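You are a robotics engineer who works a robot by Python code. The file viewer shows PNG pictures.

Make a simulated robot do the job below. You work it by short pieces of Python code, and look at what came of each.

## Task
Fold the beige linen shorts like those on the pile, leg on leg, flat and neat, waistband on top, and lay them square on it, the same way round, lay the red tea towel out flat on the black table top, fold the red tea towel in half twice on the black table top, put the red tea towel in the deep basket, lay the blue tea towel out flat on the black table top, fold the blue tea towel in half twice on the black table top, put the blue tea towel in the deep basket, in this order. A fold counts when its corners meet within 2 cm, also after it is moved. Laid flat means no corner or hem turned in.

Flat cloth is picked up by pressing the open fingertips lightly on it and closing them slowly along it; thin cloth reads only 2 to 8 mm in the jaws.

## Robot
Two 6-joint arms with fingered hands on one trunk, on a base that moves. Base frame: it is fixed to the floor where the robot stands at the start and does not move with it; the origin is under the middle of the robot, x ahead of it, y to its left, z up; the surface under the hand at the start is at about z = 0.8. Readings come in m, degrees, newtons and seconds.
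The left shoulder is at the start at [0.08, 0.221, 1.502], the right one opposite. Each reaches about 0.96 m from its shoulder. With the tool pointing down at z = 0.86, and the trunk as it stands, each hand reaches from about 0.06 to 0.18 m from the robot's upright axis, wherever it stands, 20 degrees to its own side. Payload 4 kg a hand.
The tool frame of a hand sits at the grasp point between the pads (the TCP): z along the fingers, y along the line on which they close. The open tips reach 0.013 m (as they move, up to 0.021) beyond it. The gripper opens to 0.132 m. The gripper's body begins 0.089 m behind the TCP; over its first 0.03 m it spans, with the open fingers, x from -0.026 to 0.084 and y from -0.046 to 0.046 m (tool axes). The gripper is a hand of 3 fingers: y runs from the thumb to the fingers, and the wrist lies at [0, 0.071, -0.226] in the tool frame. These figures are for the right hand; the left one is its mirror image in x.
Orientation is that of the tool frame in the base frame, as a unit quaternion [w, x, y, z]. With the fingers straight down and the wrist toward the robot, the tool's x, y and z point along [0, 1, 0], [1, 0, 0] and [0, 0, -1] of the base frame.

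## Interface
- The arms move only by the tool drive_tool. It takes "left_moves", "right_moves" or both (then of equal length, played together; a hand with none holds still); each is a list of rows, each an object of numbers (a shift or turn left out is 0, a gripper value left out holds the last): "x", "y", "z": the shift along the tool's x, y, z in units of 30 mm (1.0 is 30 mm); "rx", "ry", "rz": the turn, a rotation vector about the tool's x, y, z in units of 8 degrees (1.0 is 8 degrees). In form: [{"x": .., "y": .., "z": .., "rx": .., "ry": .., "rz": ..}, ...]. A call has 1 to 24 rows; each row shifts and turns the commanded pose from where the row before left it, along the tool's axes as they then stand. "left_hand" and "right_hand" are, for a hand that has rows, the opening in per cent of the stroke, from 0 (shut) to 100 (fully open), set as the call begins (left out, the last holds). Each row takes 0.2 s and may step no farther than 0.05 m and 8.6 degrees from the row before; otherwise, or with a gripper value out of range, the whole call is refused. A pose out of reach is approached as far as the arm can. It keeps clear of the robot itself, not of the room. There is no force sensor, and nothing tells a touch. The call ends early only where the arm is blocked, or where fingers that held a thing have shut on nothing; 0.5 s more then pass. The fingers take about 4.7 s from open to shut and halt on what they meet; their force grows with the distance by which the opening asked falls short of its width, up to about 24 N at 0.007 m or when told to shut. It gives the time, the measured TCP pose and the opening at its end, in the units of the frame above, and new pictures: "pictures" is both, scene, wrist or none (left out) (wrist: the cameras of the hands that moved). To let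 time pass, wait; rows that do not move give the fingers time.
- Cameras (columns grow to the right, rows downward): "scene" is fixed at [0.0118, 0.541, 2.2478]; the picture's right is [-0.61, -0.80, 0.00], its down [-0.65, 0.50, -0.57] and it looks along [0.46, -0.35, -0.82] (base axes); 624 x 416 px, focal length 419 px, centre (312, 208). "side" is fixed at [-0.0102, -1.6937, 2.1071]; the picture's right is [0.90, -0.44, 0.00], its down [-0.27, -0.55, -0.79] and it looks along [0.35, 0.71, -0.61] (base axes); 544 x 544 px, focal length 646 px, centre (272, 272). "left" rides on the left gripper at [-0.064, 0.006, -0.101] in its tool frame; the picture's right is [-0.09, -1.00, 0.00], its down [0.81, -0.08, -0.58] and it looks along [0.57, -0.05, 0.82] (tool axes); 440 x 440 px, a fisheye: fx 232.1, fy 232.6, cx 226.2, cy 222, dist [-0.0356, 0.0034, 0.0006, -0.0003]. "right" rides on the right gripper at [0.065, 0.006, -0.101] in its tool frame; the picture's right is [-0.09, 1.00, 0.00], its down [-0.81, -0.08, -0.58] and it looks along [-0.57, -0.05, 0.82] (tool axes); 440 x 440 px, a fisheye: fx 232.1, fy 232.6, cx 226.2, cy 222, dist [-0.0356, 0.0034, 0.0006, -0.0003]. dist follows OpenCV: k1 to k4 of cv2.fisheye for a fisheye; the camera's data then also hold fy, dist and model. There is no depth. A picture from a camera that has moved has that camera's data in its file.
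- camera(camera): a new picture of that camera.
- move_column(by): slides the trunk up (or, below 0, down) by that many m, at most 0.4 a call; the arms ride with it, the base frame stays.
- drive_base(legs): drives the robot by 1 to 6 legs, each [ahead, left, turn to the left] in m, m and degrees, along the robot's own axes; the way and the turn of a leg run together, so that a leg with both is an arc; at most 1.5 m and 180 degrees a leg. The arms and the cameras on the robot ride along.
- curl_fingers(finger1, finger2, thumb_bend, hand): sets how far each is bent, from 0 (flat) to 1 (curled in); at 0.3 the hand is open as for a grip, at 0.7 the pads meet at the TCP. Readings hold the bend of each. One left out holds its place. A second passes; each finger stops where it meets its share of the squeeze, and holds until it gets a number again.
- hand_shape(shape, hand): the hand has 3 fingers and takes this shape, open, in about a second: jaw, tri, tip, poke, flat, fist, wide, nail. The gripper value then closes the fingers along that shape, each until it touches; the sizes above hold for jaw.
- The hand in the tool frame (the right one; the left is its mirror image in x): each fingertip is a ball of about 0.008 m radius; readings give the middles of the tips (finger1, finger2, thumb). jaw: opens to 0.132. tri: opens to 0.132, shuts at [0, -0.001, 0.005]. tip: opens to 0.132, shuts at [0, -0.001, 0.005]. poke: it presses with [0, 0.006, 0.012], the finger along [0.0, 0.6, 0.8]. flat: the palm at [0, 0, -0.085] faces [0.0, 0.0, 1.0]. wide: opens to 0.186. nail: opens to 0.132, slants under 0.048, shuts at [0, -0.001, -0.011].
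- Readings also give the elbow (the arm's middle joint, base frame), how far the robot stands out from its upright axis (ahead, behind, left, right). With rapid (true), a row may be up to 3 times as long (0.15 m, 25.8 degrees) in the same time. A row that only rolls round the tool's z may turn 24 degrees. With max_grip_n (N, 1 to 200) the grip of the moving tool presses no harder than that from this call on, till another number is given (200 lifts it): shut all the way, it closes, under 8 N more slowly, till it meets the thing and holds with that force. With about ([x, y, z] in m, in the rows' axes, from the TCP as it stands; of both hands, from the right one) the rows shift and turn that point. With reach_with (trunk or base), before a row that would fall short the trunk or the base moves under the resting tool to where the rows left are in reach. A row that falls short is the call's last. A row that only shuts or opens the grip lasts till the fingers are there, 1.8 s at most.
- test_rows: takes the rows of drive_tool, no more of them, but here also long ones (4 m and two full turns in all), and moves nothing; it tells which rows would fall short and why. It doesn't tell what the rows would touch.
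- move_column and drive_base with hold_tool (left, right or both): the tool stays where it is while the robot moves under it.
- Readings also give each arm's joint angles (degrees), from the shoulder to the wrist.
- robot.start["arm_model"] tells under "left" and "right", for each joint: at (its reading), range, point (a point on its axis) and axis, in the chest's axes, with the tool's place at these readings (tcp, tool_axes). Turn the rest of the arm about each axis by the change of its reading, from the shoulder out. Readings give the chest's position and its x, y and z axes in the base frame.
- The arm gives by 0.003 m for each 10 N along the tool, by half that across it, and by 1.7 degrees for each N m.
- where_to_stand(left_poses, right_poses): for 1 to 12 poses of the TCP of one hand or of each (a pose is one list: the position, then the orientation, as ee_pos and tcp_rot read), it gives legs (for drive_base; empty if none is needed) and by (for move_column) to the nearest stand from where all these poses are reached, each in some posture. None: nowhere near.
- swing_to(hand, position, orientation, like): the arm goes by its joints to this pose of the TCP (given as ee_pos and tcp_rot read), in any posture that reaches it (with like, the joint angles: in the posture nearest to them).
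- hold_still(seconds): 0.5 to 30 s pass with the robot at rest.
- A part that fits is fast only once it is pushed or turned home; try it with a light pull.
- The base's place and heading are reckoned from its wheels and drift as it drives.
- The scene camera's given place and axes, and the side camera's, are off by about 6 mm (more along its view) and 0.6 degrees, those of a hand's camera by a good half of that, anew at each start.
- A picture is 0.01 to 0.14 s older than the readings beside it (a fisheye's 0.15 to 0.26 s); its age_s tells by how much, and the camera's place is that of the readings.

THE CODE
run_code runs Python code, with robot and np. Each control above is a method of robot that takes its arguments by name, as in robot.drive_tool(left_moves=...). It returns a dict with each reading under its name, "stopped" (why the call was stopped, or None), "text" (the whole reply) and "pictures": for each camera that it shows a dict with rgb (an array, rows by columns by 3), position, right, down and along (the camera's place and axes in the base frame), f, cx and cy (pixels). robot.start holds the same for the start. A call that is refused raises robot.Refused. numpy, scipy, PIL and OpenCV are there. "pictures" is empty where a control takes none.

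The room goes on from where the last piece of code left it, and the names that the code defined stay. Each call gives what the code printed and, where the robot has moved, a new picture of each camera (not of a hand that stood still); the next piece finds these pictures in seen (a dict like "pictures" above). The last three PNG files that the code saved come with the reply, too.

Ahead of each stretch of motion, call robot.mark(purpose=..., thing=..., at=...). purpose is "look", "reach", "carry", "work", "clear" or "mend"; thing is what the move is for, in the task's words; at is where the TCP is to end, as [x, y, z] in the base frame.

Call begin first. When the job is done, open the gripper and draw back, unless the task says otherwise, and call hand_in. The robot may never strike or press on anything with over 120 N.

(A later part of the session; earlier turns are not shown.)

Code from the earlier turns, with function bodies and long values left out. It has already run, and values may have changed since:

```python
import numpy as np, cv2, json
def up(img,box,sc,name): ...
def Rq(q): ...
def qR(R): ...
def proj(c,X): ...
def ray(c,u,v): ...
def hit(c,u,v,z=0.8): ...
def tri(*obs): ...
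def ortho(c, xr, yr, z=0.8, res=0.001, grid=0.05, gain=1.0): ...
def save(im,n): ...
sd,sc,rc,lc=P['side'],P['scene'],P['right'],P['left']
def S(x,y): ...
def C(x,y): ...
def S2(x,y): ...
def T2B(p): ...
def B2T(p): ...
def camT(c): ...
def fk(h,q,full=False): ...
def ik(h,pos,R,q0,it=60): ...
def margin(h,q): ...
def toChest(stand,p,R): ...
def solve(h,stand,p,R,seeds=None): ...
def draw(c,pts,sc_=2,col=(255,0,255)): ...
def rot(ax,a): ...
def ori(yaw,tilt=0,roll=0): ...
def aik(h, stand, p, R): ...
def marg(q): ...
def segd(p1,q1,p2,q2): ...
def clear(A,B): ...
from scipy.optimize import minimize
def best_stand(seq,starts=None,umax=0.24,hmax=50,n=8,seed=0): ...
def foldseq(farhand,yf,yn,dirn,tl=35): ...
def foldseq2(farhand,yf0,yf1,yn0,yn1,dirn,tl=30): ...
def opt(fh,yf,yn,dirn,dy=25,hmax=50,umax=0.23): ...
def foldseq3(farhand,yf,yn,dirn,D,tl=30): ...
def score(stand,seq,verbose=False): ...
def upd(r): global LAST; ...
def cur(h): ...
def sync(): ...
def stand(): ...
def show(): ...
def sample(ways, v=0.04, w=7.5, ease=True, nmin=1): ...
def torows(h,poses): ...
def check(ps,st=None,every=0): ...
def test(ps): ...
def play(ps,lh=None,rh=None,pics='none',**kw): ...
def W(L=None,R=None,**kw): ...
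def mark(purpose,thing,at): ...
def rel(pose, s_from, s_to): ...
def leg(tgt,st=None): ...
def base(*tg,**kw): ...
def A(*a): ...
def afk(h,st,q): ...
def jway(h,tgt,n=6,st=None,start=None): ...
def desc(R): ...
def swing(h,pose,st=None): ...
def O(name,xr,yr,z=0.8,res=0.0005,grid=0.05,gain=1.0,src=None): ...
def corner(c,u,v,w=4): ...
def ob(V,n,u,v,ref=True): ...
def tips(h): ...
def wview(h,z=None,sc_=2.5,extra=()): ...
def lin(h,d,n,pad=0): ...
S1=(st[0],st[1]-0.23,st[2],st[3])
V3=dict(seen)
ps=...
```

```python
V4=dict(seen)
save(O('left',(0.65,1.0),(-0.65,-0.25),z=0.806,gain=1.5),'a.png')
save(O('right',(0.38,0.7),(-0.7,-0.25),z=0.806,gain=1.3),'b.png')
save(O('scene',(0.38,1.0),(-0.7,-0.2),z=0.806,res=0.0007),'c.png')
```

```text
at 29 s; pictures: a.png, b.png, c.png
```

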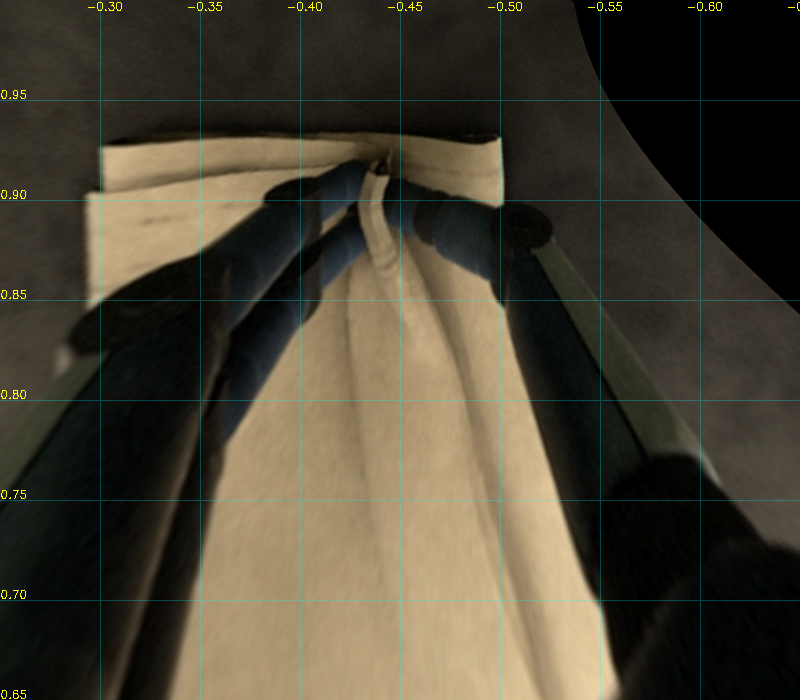

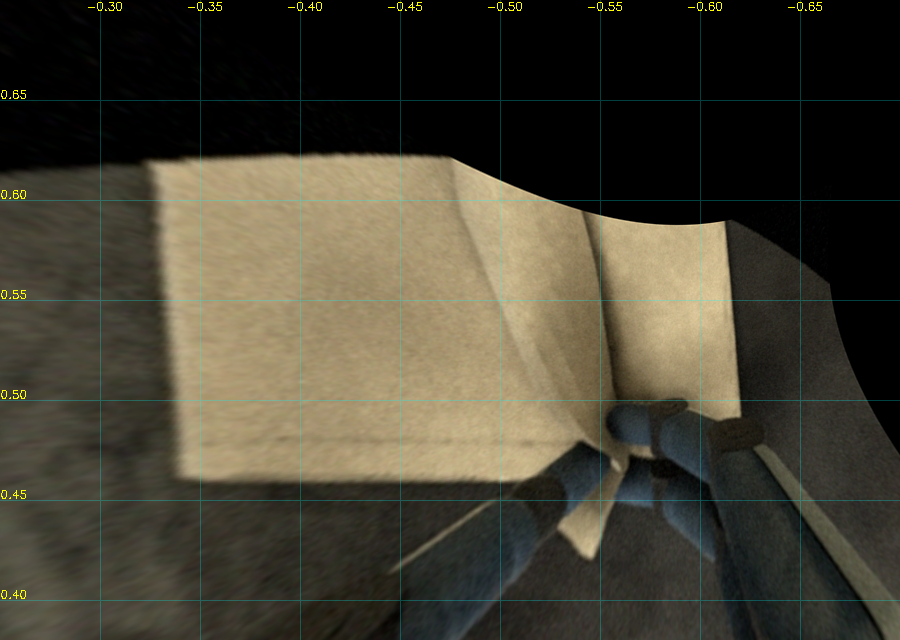

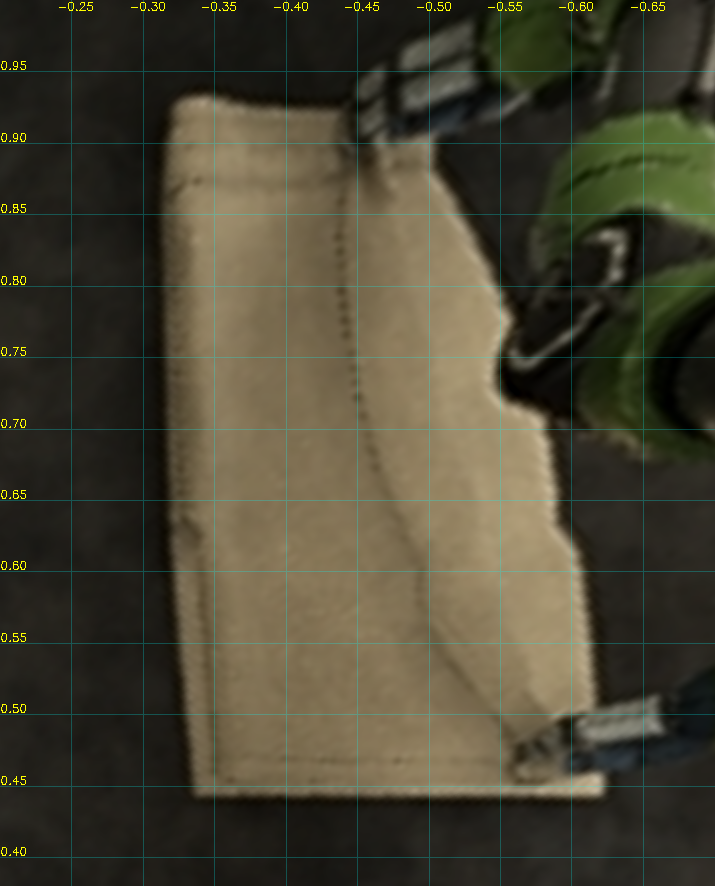

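```python
ps=W([(A(0.907,-0.478,0.829),ori(90,5))],[(A(0.478,-0.600,0.829),ori(-88,-5))],v=0.004,ease=False); check(ps)
play(ps,lh=40,rh=40,pics='wrist'); show()
```

```text
rows 9 margin (16.2, 'right', 0, [-21.0, -6.0, 82.0, 59.0, -99.0, 69.0]) clear (0.239, 8) jump 2 minj4 53
t 31.7 stand [0.235, -0.416, -35.5, 1.502]
left [0.9067, -0.4765, 0.8297] (90.0, 5.1, -0.2) cmd-meas [0.3, -1.5, -0.7] w 0.0538 bend [0.54, 0.54, 0.54] q [18.5, 21.3, 0.0, 57.3, 35.4, -70.7, 97.3]
right [0.4777, -0.5984, 0.8298] (-88.3, -5.1, -0.1) cmd-meas [0.3, -1.6, -0.8] w 0.0534 bend [0.54, 0.54, 0.54] q [-26.4, -9.2, 0.0, 92.6, 44.2, -92.8, 77.7]
at 32 s; pictures: scene, right, left, side
```

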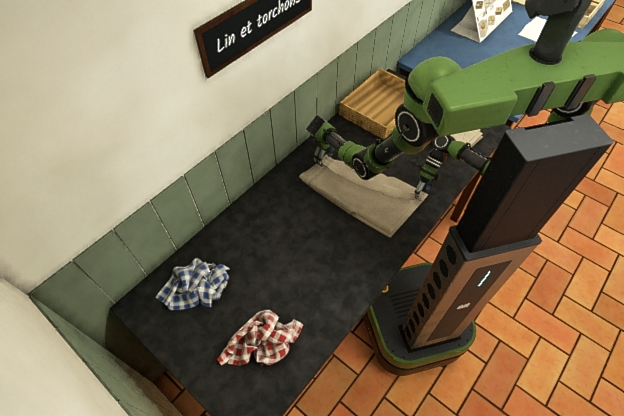

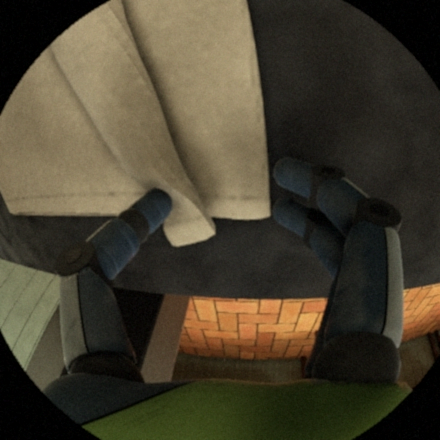

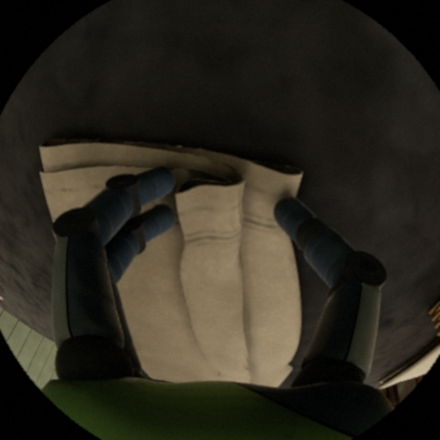

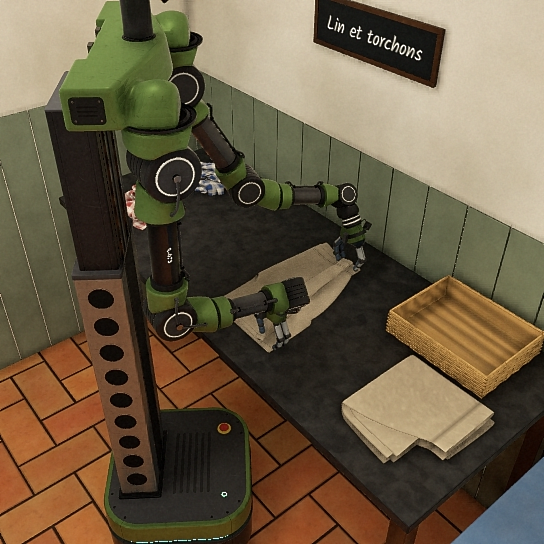

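```python
V5=dict(seen)
up(seen['left']['rgb'],(20,110,340,390),3.5,'a.png'); up(seen['right']['rgb'],(0,0,330,290),3.5,'b.png')
print(tips('left').round(3),tips('right').round(3))
for nm,o in dict(waist_fold_lo=[ob(V3,'left',130,126,False),ob(V5,'left',39,146,False)],waist_fold_up=[ob(V4,'left',90,160,False),ob(V5,'left',39,172,False)],waist_fold_lo2=[ob(V4,'left',91,136,False),ob(V5,'left',39,146,False)],wR=[ob(V3,'left',348,158,False),ob(V5,'left',303,171,False)]).items(): print(nm,tri(*o))
up(seen['side']['rgb'],(200,210,380,370),6,'c.png')
```

```text
[[ 0.919 -0.442  0.827]
 [ 0.894 -0.441  0.828]
 [ 0.907 -0.512  0.823]] [[ 0.49  -0.633  0.822]
 [ 0.466 -0.632  0.822]
 [ 0.476 -0.563  0.829]]
waist_fold_lo (array([ 0.926086  , -0.29714825,  0.7842209 ]), [0.0014, 0.0014])
waist_fold_up (array([ 0.94384647, -0.40514587,  0.87374874]), [0.0002, 0.0002])
waist_fold_lo2 (array([ 0.95474288, -0.41107551,  0.87575869]), [0.0004, 0.0004])
wR (array([ 0.91255708, -0.52913521,  0.75052409]), [0.0061, 0.0061])
at 32 s; pictures: a.png, b.png, c.png
```

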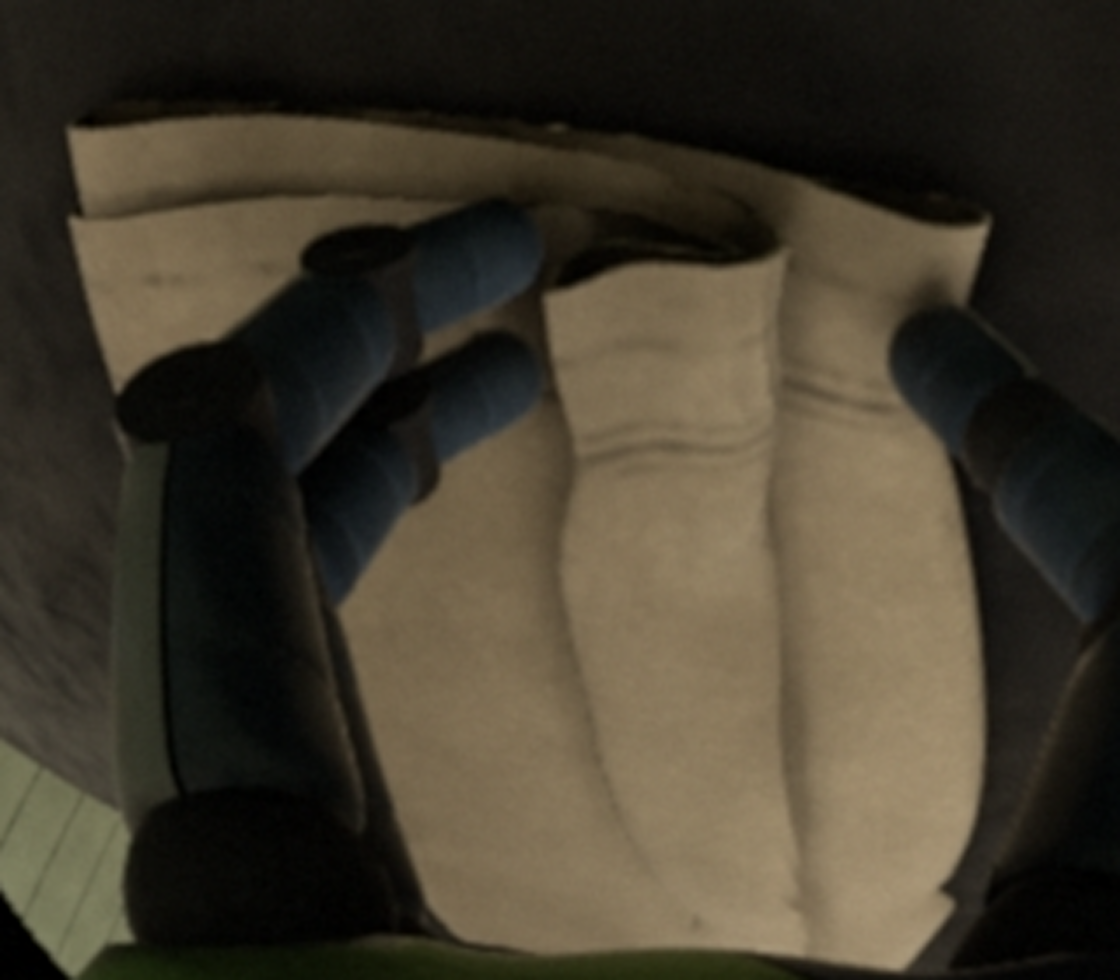

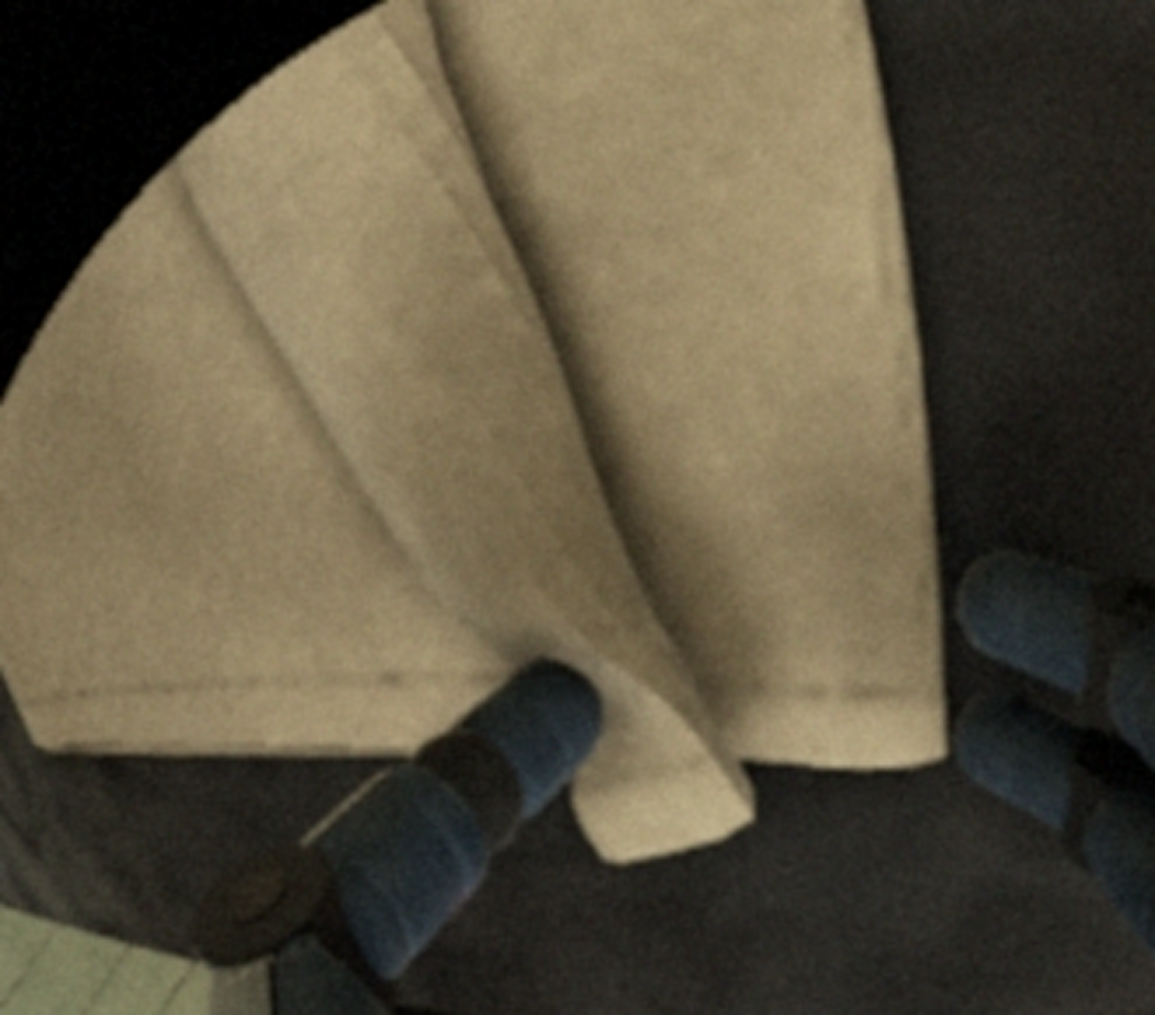

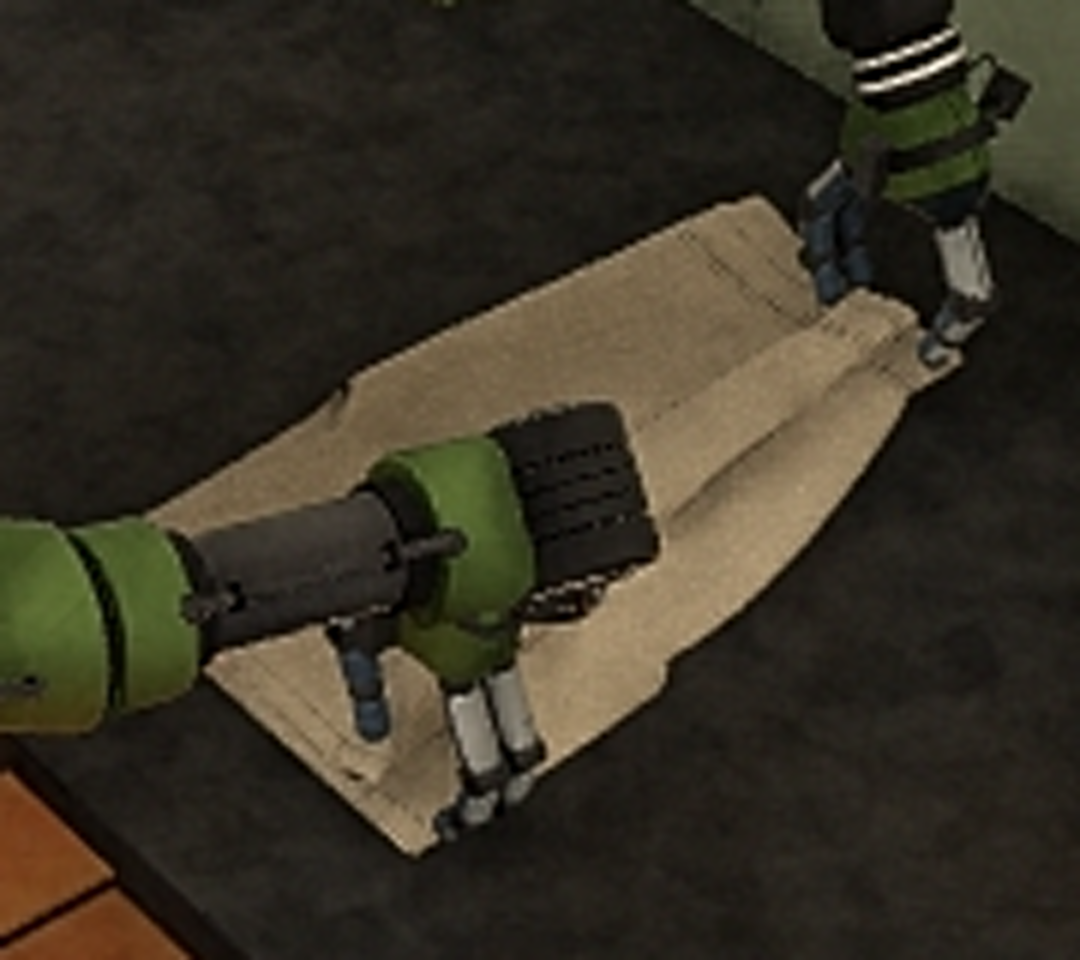

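```python
ps=W([(A(0.905,-0.487,0.829),ori(90,0)),(A(0.905,-0.53,0.829),ori(90,0))],[(A(0.480,-0.606,0.8265),ori(-89,0)),(A(0.480,-0.648,0.8255),ori(-89,0))],v=0.007); check(ps)
play(ps,pics='wrist'); show()
```

```text
rows 10 margin (20.9, 'right', 9, [-22.0, -9.0, 93.0, 38.0, -94.0, 75.0]) clear (0.237, 0) jump 3 minj4 53
t 34.2 stand [0.235, -0.416, -35.5, 1.502]
left [0.9049, -0.5286, 0.8292] (90.0, 0.3, -0.2) cmd-meas [0.1, -1.4, -0.2] w 0.0534 bend [0.54, 0.54, 0.54] q [14.9, 23.6, 0.0, 52.8, 40.7, -66.2, 96.9]
right [0.4794, -0.6471, 0.8258] (-88.9, -0.0, -0.1) cmd-meas [0.6, -0.9, -0.3] w 0.0523 bend [0.54, 0.54, 0.55] q [-21.4, -8.5, 0.0, 92.4, 38.4, -94.9, 74.5]
at 34 s; pictures: scene, right, left, side
```

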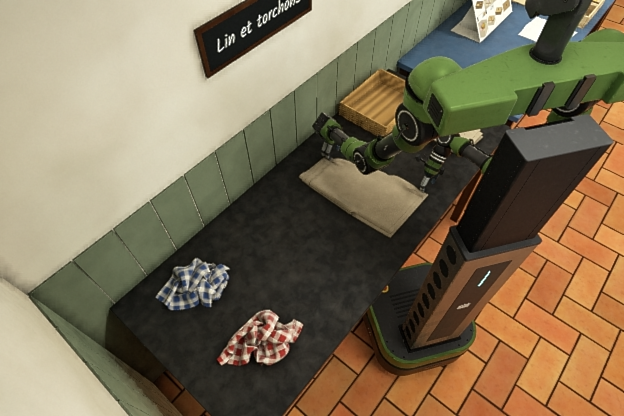

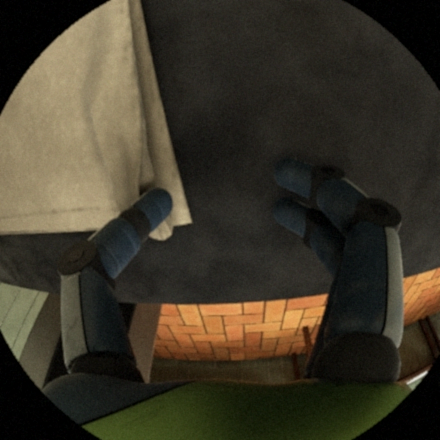

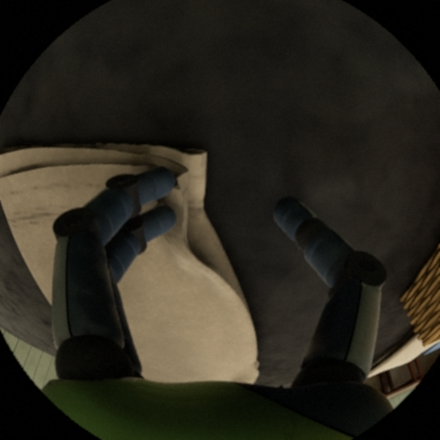

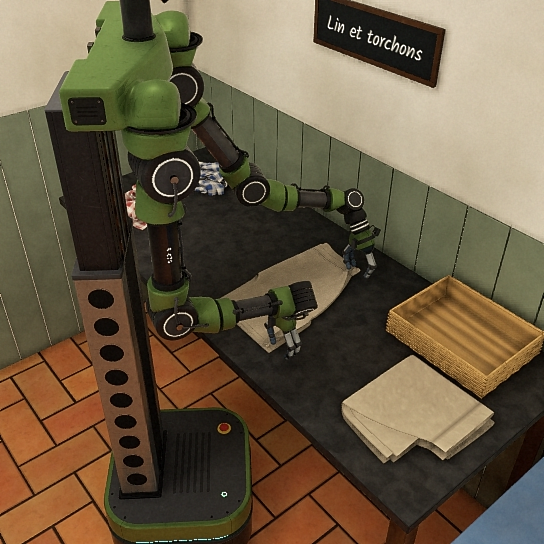

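```python
up(seen['left']['rgb'],(0,110,320,390),3.5,'a.png'); up(seen['right']['rgb'],(0,0,300,290),3.5,'b.png')
up(seen['side']['rgb'],(200,210,380,370),6,'c.png')
```

```text
at 34 s; pictures: a.png, b.png, c.png
```

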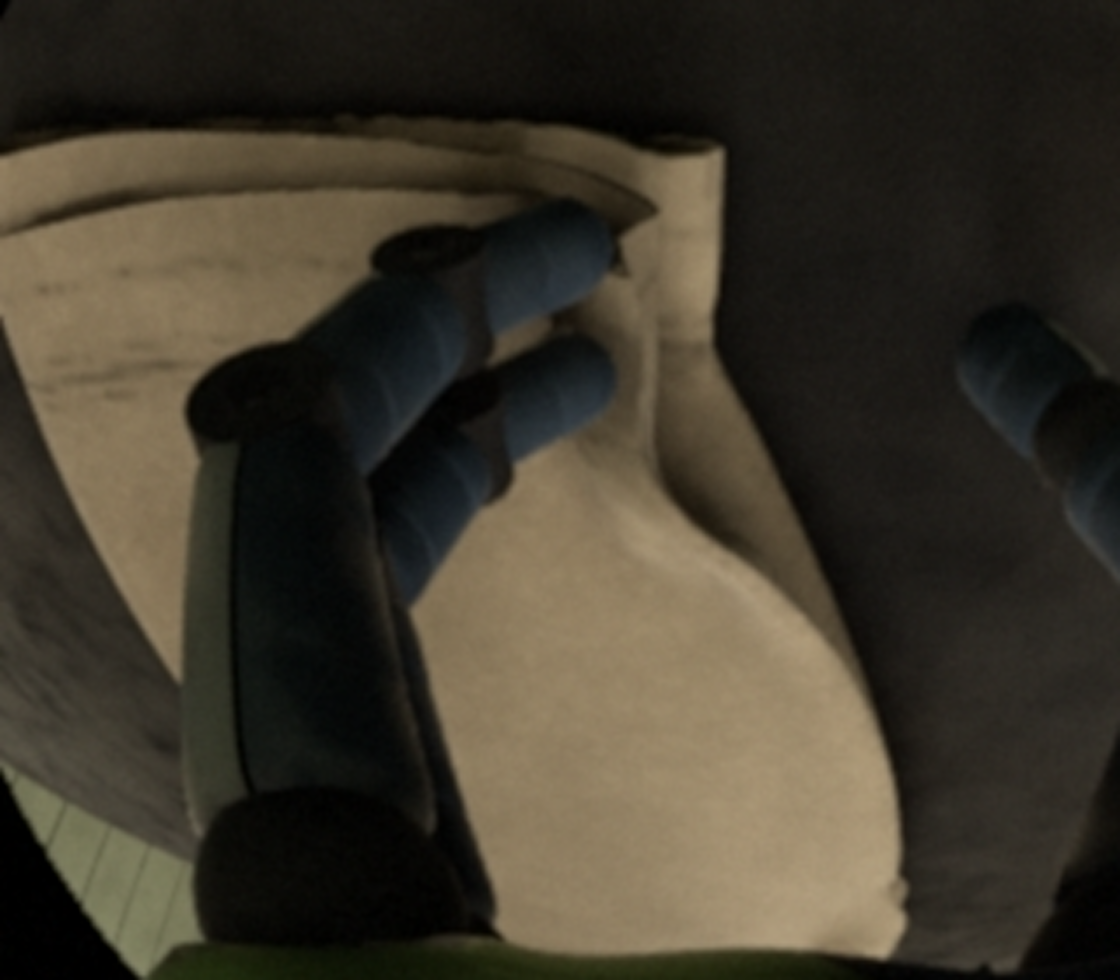

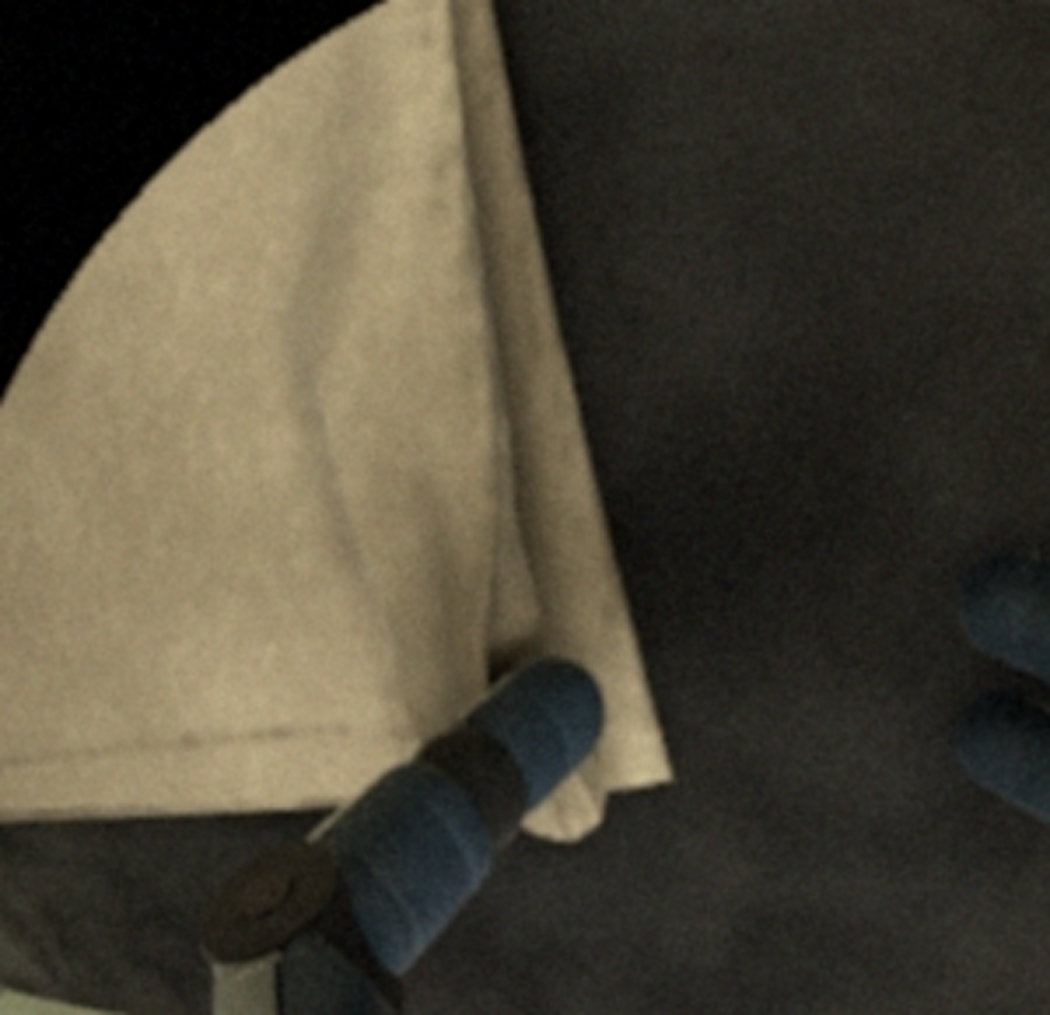

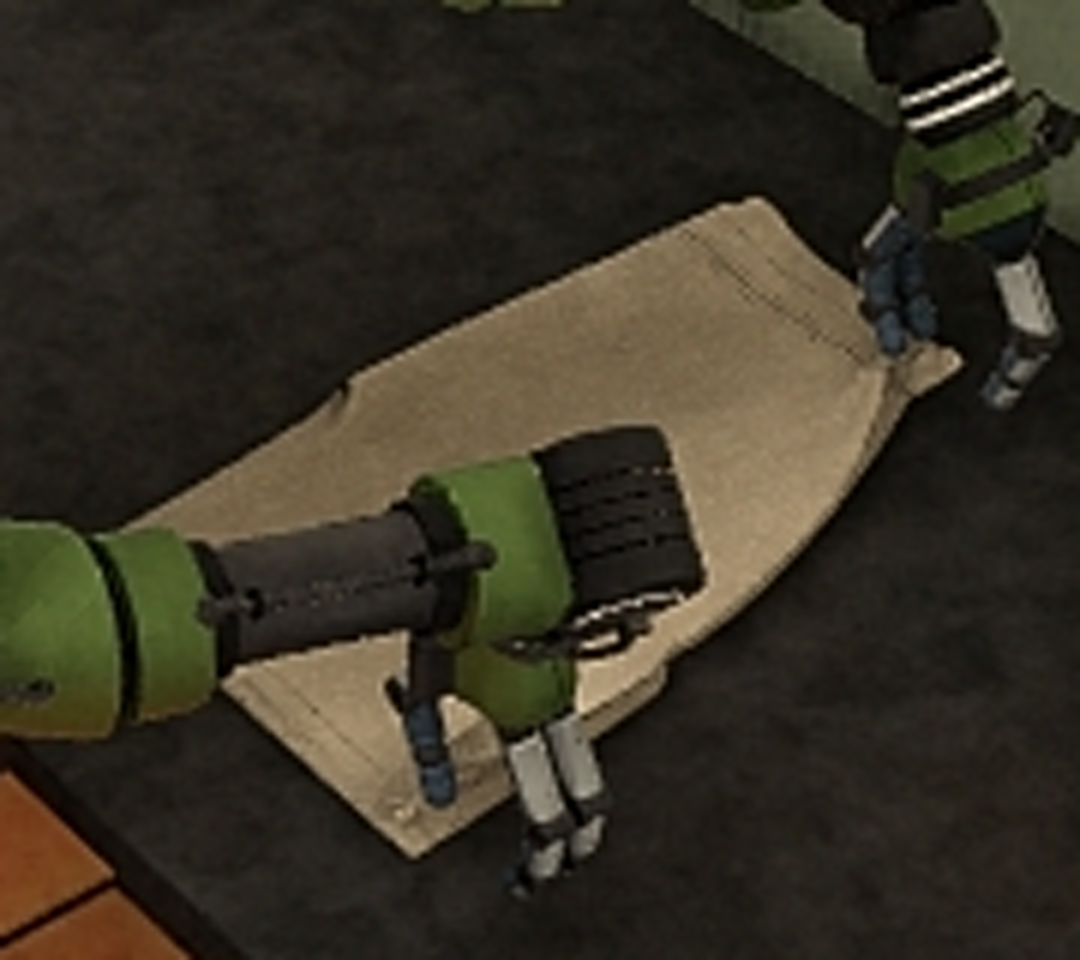

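```python
ps=W([(A(0.905,-0.55,0.830),ori(90,0)),(A(0.900,-0.565,0.845),ori(90,0)),(A(0.87,-0.56,0.90),ori(90,0))],[(A(0.478,-0.668,0.8245),ori(-89,0)),(A(0.478,-0.69,0.835),ori(-89,0)),(A(0.50,-0.69,0.90),ori(-89,0))],v=0.012); check(ps)
mark('clear','beige linen shorts',(0.87,-0.56,0.90))
play(ps,pics='wrist'); show()
```

```text
rows 12 margin (7.3, 'right', 11, [-16.0, -6.0, 102.0, 39.0, -108.0, 78.0]) clear (0.241, 11) jump 4 minj4 51
t 37.1 stand [0.235, -0.416, -35.5, 1.502]
left [0.8695, -0.5584, 0.9003] (90.0, 0.3, -0.2) cmd-meas [0.5, -1.6, -0.3] w 0.0538 bend [0.54, 0.54, 0.54] q [10.1, 16.6, 0.0, 75.3, 36.6, -75.4, 111.0]
right [0.4993, -0.6886, 0.9002] (-88.9, -0.0, -0.1) cmd-meas [0.7, -1.4, -0.2] w 0.0534 bend [0.54, 0.54, 0.54] q [-15.6, -5.0, 0.0, 101.5, 39.1, -108.4, 77.9]
at 37 s; pictures: scene, right, left, side
```

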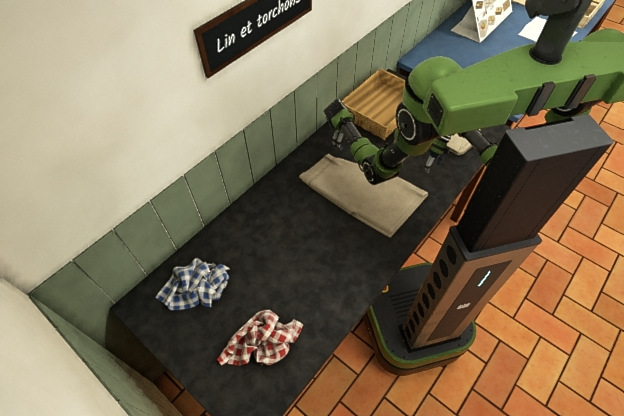

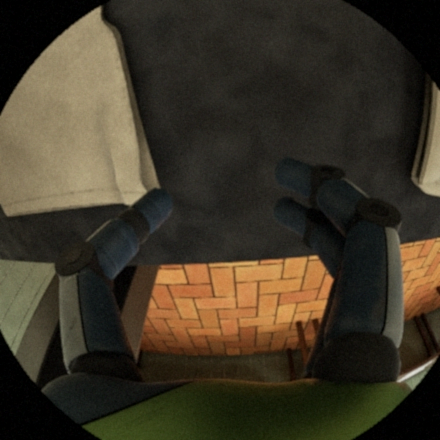

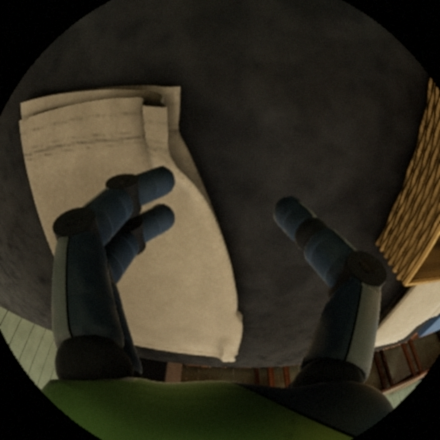

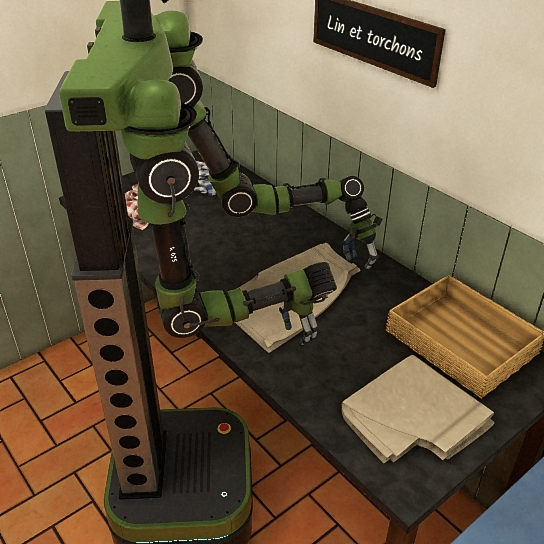

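```python
V6=dict(seen)
up(seen['left']['rgb'],(90,70,230,210),7,'a.png'); up(seen['right']['rgb'],(40,60,200,230),6,'b.png')
a=O('scene',(0.38,1.0),(-0.7,-0.25),z=0.81,res=0.0007); b=O('side',(0.38,1.0),(-0.7,-0.25),z=0.81,res=0.0007)
save(np.hstack([a,b]),'c.png')
```

```text
at 37 s; pictures: a.png, b.png, c.png
```

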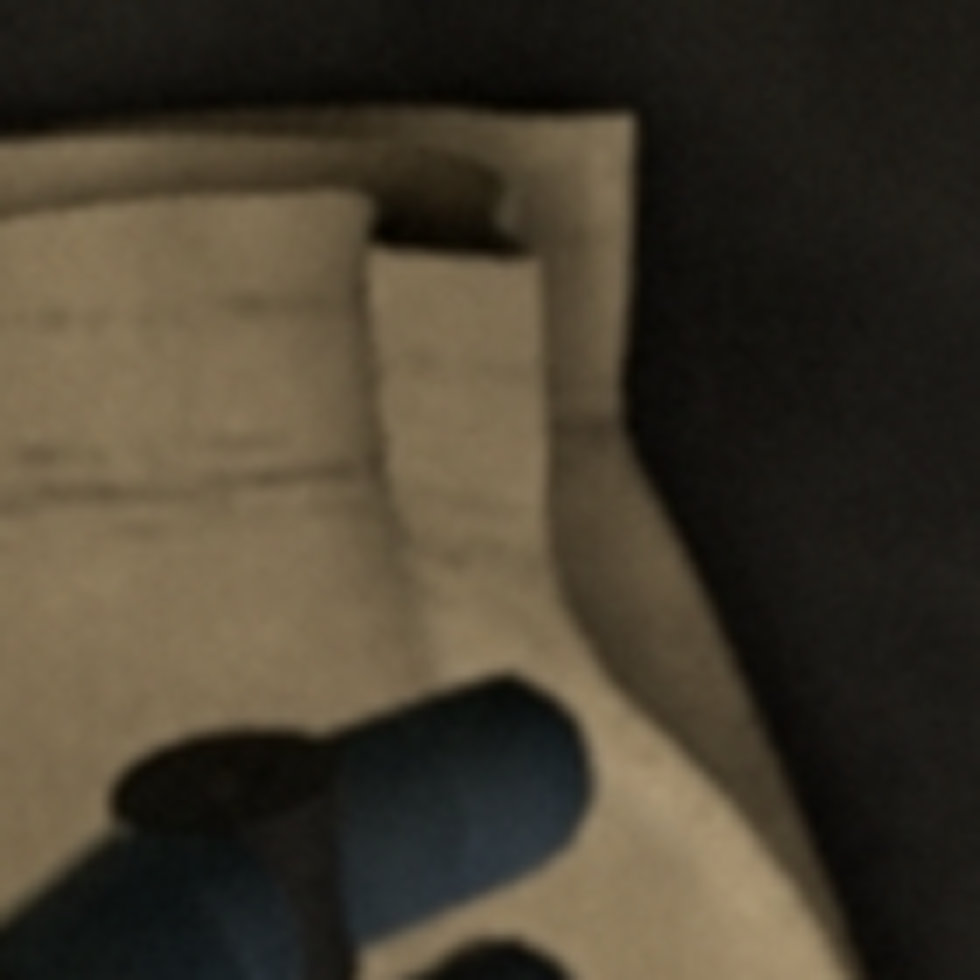

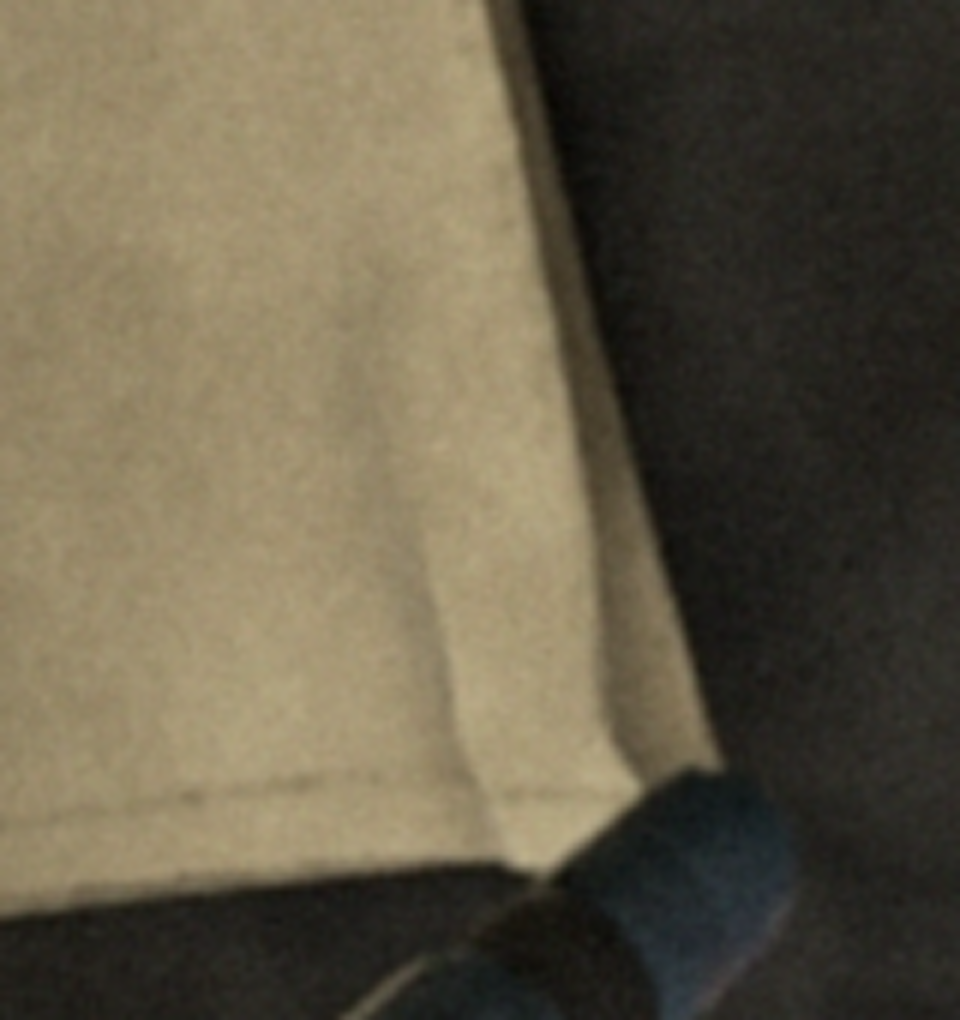

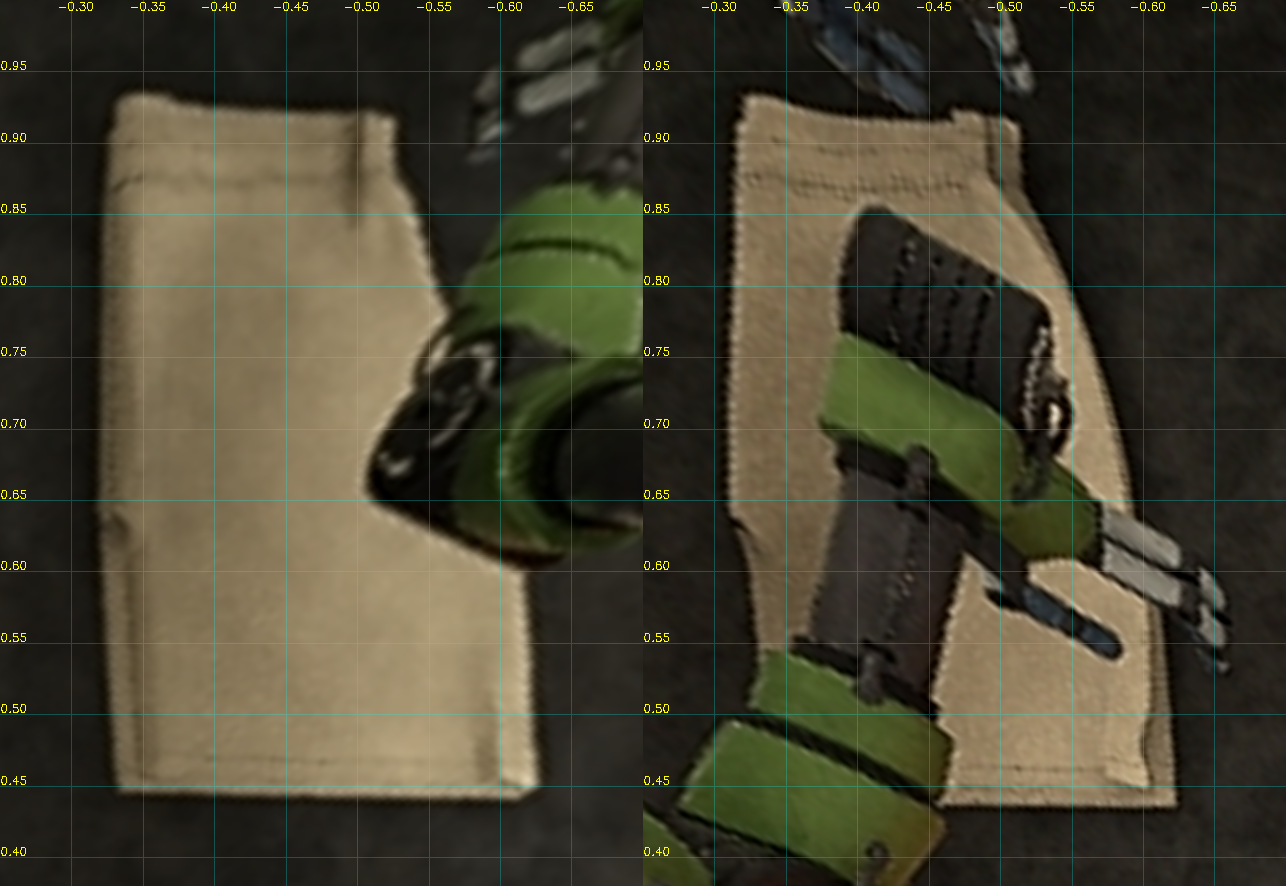

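```python
def best2(seq,hlo,hhi,umax=0.23,extra=None,seed=0,zfix=None,n=4,umin=-0.2):
    rng=np.random.default_rng(seed); best=None
    vm=np.mean([po[0][1] for pr in seq for po in pr if po is not None])
    def f(x):
        st=(x[0],x[1],x[2]*100,zfix or x[3])
        pen=max(0,x[0]-umax)*500+max(0,umin-x[0])*500+max(0,st[2]-hhi)+max(0,hlo-st[2])+max(0,x[3]-1.58)*500+max(0,1.15-x[3])*500
        if extra: pen+=extra(st)
        return -score(st,seq)+pen
    c=[np.array([rng.uniform(-0.1,umax),vm+rng.uniform(-.5,.5),rng.uniform(hlo,hhi)/100,rng.uniform(1.25,1.55)]) for i in range(200)]
    c.sort(key=f)
    for x0 in c[:n]:
        r=minimize(f,x0,method='Nelder-Mead',options=dict(maxfev=300,initial_simplex=np.vstack([x0,x0+np.eye(4)*0.05])))
        if best is None or r.fun<best.fun: best=r
    x=best.x; return (round(float(x[0]),3),round(float(x[1]),3),round(float(x[2]*100),1),round(float(zfix or x[3]),3)),round(-float(best.fun),1)
pick=[((A(0.662,-0.375,z),ori(180)),(A(0.662,-0.555,z),ori(180))) for z in(0.82,0.97,1.13)]
def sgn(seq,sl,sr):
    def e(st):
        p=0
        for L,R_ in seq:
            if sl and aik('left',st,*L)[0][5]*sl<0: p+=50
            if sr and aik('right',st,*R_)[0][5]*sr<0: p+=50
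        return p
    return e
for hl,hh in((0,25),(25,50)):
    b=best2(pick,hl,hh,extra=sgn(pick,1,-1),zfix=1.502); print(b); score(b[0],pick,True)
for tl in(35,50):
  lay=[((A(0.685,v,z),ori(90,t)),(A(0.505,v,z),ori(90,t))) for v,z,t in((-1.2,1.13,0),(-1.07,1.0,-tl*0.4),(-0.92,0.865,-tl))]
  for hl,hh in((-60,-45),(-45,-20)):
    b=best2(lay,hl,hh,extra=sgn(lay,1,-1),zfix=1.502); print(tl,b); score(b[0],lay,True)
```

```text
((0.177, -0.844, 25.0, 1.502), 14.4)
{'left': [3.0, 21.0, 55.0, 27.0, -43.0, 137.0], 'right': [-37.0, 26.0, 46.0, -41.0, -58.0, -101.0]} clr 0.041
{'left': [3.0, 17.0, 85.0, 19.0, -68.0, 150.0], 'right': [-37.0, 21.0, 79.0, -35.0, -81.0, -119.0]} clr 0.039
{'left': [3.0, 25.0, 101.0, 18.0, -90.0, 158.0], 'right': [-37.0, 28.0, 96.0, -35.0, -101.0, -132.0]} clr 0.044
((0.165, -0.849, 27.8, 1.502), 14.6)
{'left': [-0.0, 26.0, 47.0, 28.0, -40.0, 136.0], 'right': [-33.0, 26.0, 47.0, -41.0, -58.0, -101.0]} clr 0.043
{'left': [-0.0, 21.0, 80.0, 19.0, -66.0, 150.0], 'right': [-33.0, 21.0, 80.0, -34.0, -81.0, -120.0]} clr 0.039
{'left': [-0.0, 28.0, 96.0, 17.0, -88.0, 157.0], 'right': [-33.0, 28.0, 96.0, -35.0, -100.0, -133.0]} clr 0.044
35 ((0.23, -0.522, -60.0, 1.502), 8.1)
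{'left': [-11.0, 58.0, 40.0, 14.0, -61.0, 158.0], 'right': [-15.0, 41.0, 74.0, -27.0, -85.0, -140.0]} clr 0.050
{'left': [-4.0, 21.0, 81.0, 26.0, -54.0, 148.0], 'right': [-30.0, 17.0, 87.0, -46.0, -76.0, -119.0]} clr 0.043
{'left': [12.0, -5.0, 81.0, 82.0, -40.0, 87.0], 'right': [-56.0, 10.0, 63.0, -76.0, -82.0, -75.0]} clr 0.020
35 ((0.23, -0.584, -45.0, 1.502), 6.2)
{'left': [-24.0, 59.0, 38.0, 15.0, -61.0, 156.0], 'right': [-3.0, 26.0, 100.0, -29.0, -96.0, -143.0]} clr 0.049
{'left': [-17.0, 22.0, 80.0, 27.0, -54.0, 146.0], 'right': [-23.0, 4.0, 104.0, -49.0, -84.0, -117.0]} clr 0.040
{'left': [-1.0, -3.0, 79.0, 82.0, -43.0, 86.0], 'right': [-55.0, 2.0, 73.0, -73.0, -96.0, -73.0]} clr 0.016
50 ((0.23, -0.522, -60.0, 1.502), 8.4)
{'left': [-11.0, 58.0, 40.0, 14.0, -61.0, 158.0], 'right': [-15.0, 41.0, 74.0, -27.0, -85.0, -140.0]} clr 0.050
{'left': [-3.0, 18.0, 83.0, 31.0, -49.0, 144.0], 'right': [-32.0, 15.0, 87.0, -53.0, -73.0, -115.0]} clr 0.041
{'left': [15.0, -4.0, 71.0, 111.0, -50.0, 59.0], 'right': [-60.0, 16.0, 45.0, -90.0, -90.0, -61.0]} clr 0.021
50 ((0.23, -0.585, -45.0, 1.502), 6.7)
{'left': [-24.0, 59.0, 39.0, 15.0, -61.0, 157.0], 'right': [-4.0, 26.0, 100.0, -29.0, -96.0, -142.0]} clr 0.049
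{'left': [-16.0, 19.0, 82.0, 33.0, -49.0, 142.0], 'right': [-26.0, 2.0, 104.0, -55.0, -83.0, -113.0]} clr 0.038
{'left': [3.0, -3.0, 69.0, 109.0, -52.0, 60.0], 'right': [-60.0, 8.0, 56.0, -83.0, -103.0, -63.0]} clr 0.017
at 37 s; pictures: none, as the robot has not moved
```

```python
pick=[((A(0.662,-0.375,z),ori(176)),(A(0.662,-0.555,z),ori(180))) for z in(0.82,0.97,1.14)]
for st in[(0.19,-0.74,20,1.502),(0.19,-0.78,20,1.502),(0.2,-0.72,25,1.502),(0.21,-0.76,15,1.502)]:
    print(st,round(score(st,pick,True),1))
lay=[((A(0.685,v,z),ori(86,t)),(A(0.505,v,z),ori(90,t))) for v,z,t in((-1.17,1.11,0),(-1.07,1.0,-15),(-0.92,0.86,-38))]
for st in[(0.21,-0.56,-55,1.502),(0.2,-0.58,-55,1.502),(0.18,-0.58,-55,1.502),(0.2,-0.6,-50,1.502),(0.2,-0.6,-50,1.45)]:
    print(st,round(score(st,lay,True),1))
print(hit(camT(sd),392,530,0.72),hit(camT(sd),100,345,0.0))
```

```text
{'left': [-1.0, 8.0, 73.0, 20.0, -45.0, 148.0], 'right': [-36.0, 11.0, 69.0, -37.0, -61.0, -111.0]} clr 0.056
{'left': [-1.0, 7.0, 100.0, 15.0, -69.0, 157.0], 'right': [-36.0, 9.0, 96.0, -32.0, -82.0, -126.0]} clr 0.056
{'left': [-1.0, 17.0, 116.0, 14.0, -96.0, 164.0], 'right': [-36.0, 20.0, 113.0, -33.0, -104.0, -141.0]} clr 0.059
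(0.19, -0.74, 20, 1.502) 8.2
{'left': [4.0, 10.0, 70.0, 24.0, -46.0, 141.0], 'right': [-38.0, 17.0, 60.0, -39.0, -60.0, -107.0]} clr 0.051
{'left': [4.0, 9.0, 97.0, 18.0, -70.0, 152.0], 'right': [-38.0, 15.0, 89.0, -33.0, -82.0, -123.0]} clr 0.050
{'left': [4.0, 19.0, 114.0, 17.0, -96.0, 160.0], 'right': [-38.0, 24.0, 106.0, -34.0, -103.0, -138.0]} clr 0.055
(0.19, -0.78, 20, 1.502) 11.6
{'left': [-9.0, 8.0, 72.0, 18.0, -44.0, 152.0], 'right': [-31.0, 4.0, 78.0, -37.0, -62.0, -112.0]} clr 0.059
{'left': [-9.0, 7.0, 99.0, 13.0, -69.0, 160.0], 'right': [-31.0, 3.0, 104.0, -32.0, -83.0, -127.0]} clr 0.058
{'left': [-9.0, 18.0, 116.0, 12.0, -95.0, 166.0], 'right': [-31.0, 14.0, 121.0, -34.0, -107.0, -142.0]} clr 0.061
(0.2, -0.72, 25, 1.502) 6.2
{'left': [8.0, 3.0, 79.0, 23.0, -48.0, 142.0], 'right': [-43.0, 15.0, 63.0, -38.0, -61.0, -108.0]} clr 0.051
{'left': [8.0, 2.0, 105.0, 18.0, -72.0, 152.0], 'right': [-43.0, 13.0, 91.0, -33.0, -82.0, -124.0]} clr 0.050
{'left': [8.0, 13.0, 122.0, 17.0, -99.0, 161.0], 'right': [-43.0, 23.0, 108.0, -34.0, -104.0, -138.0]} clr 0.056
(0.21, -0.76, 15, 1.502) 11.0
{'left': [-12.0, 49.0, 55.0, 18.0, -69.0, 152.0], 'right': [-16.0, 32.0, 86.0, -30.0, -91.0, -137.0]} clr 0.051
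{'left': [-5.0, 20.0, 81.0, 33.0, -57.0, 139.0], 'right': [-31.0, 14.0, 91.0, -49.0, -80.0, -116.0]} clr 0.044
{'left': [14.0, -2.0, 76.0, 87.0, -52.0, 79.0], 'right': [-59.0, 12.0, 58.0, -77.0, -89.0, -70.0]} clr 0.018
(0.21, -0.56, -55, 1.502) 7.2
{'left': [-11.0, 46.0, 61.0, 19.0, -72.0, 151.0], 'right': [-18.0, 31.0, 87.0, -31.0, -92.0, -135.0]} clr 0.049
{'left': [-3.0, 19.0, 84.0, 34.0, -59.0, 138.0], 'right': [-34.0, 14.0, 91.0, -50.0, -82.0, -114.0]} clr 0.040
{'left': [18.0, -3.0, 77.0, 86.0, -55.0, 78.0], 'right': [-61.0, 15.0, 54.0, -76.0, -91.0, -68.0]} clr 0.011
(0.2, -0.58, -55, 1.502) 4.2
{'left': [-9.0, 48.0, 58.0, 20.0, -71.0, 149.0], 'right': [-20.0, 34.0, 83.0, -31.0, -91.0, -133.0]} clr 0.047
{'left': [-1.0, 20.0, 82.0, 36.0, -59.0, 135.0], 'right': [-35.0, 17.0, 87.0, -51.0, -82.0, -113.0]} clr 0.037
{'left': [20.0, -0.0, 74.0, 86.0, -57.0, 78.0], 'right': [-61.0, 19.0, 48.0, -76.0, -91.0, -66.0]} clr 0.007
(0.18, -0.58, -55, 1.502) 2.7
{'left': [-15.0, 46.0, 60.0, 19.0, -71.0, 151.0], 'right': [-15.0, 27.0, 95.0, -32.0, -96.0, -136.0]} clr 0.048
{'left': [-7.0, 19.0, 83.0, 35.0, -59.0, 137.0], 'right': [-32.0, 10.0, 96.0, -51.0, -85.0, -114.0]} clr 0.039
{'left': [13.0, -2.0, 76.0, 86.0, -56.0, 78.0], 'right': [-61.0, 12.0, 58.0, -75.0, -96.0, -68.0]} clr 0.009
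(0.2, -0.6, -50, 1.502) 3.7
{'left': [-15.0, 49.0, 64.0, 18.0, -78.0, 153.0], 'right': [-15.0, 31.0, 98.0, -32.0, -102.0, -139.0]} clr 0.049
{'left': [-7.0, 21.0, 90.0, 32.0, -66.0, 142.0], 'right': [-32.0, 12.0, 102.0, -51.0, -90.0, -120.0]} clr 0.041
{'left': [13.0, -5.0, 88.0, 80.0, -57.0, 89.0], 'right': [-61.0, 9.0, 72.0, -76.0, -98.0, -78.0]} clr 0.000
(0.2, -0.6, -50, 1.45) 0.1
[ 0.35352878 -1.18492942  0.72      ] [0.36518694 0.55111288 0.        ]
at 37 s; pictures: none, as the robot has not moved
```

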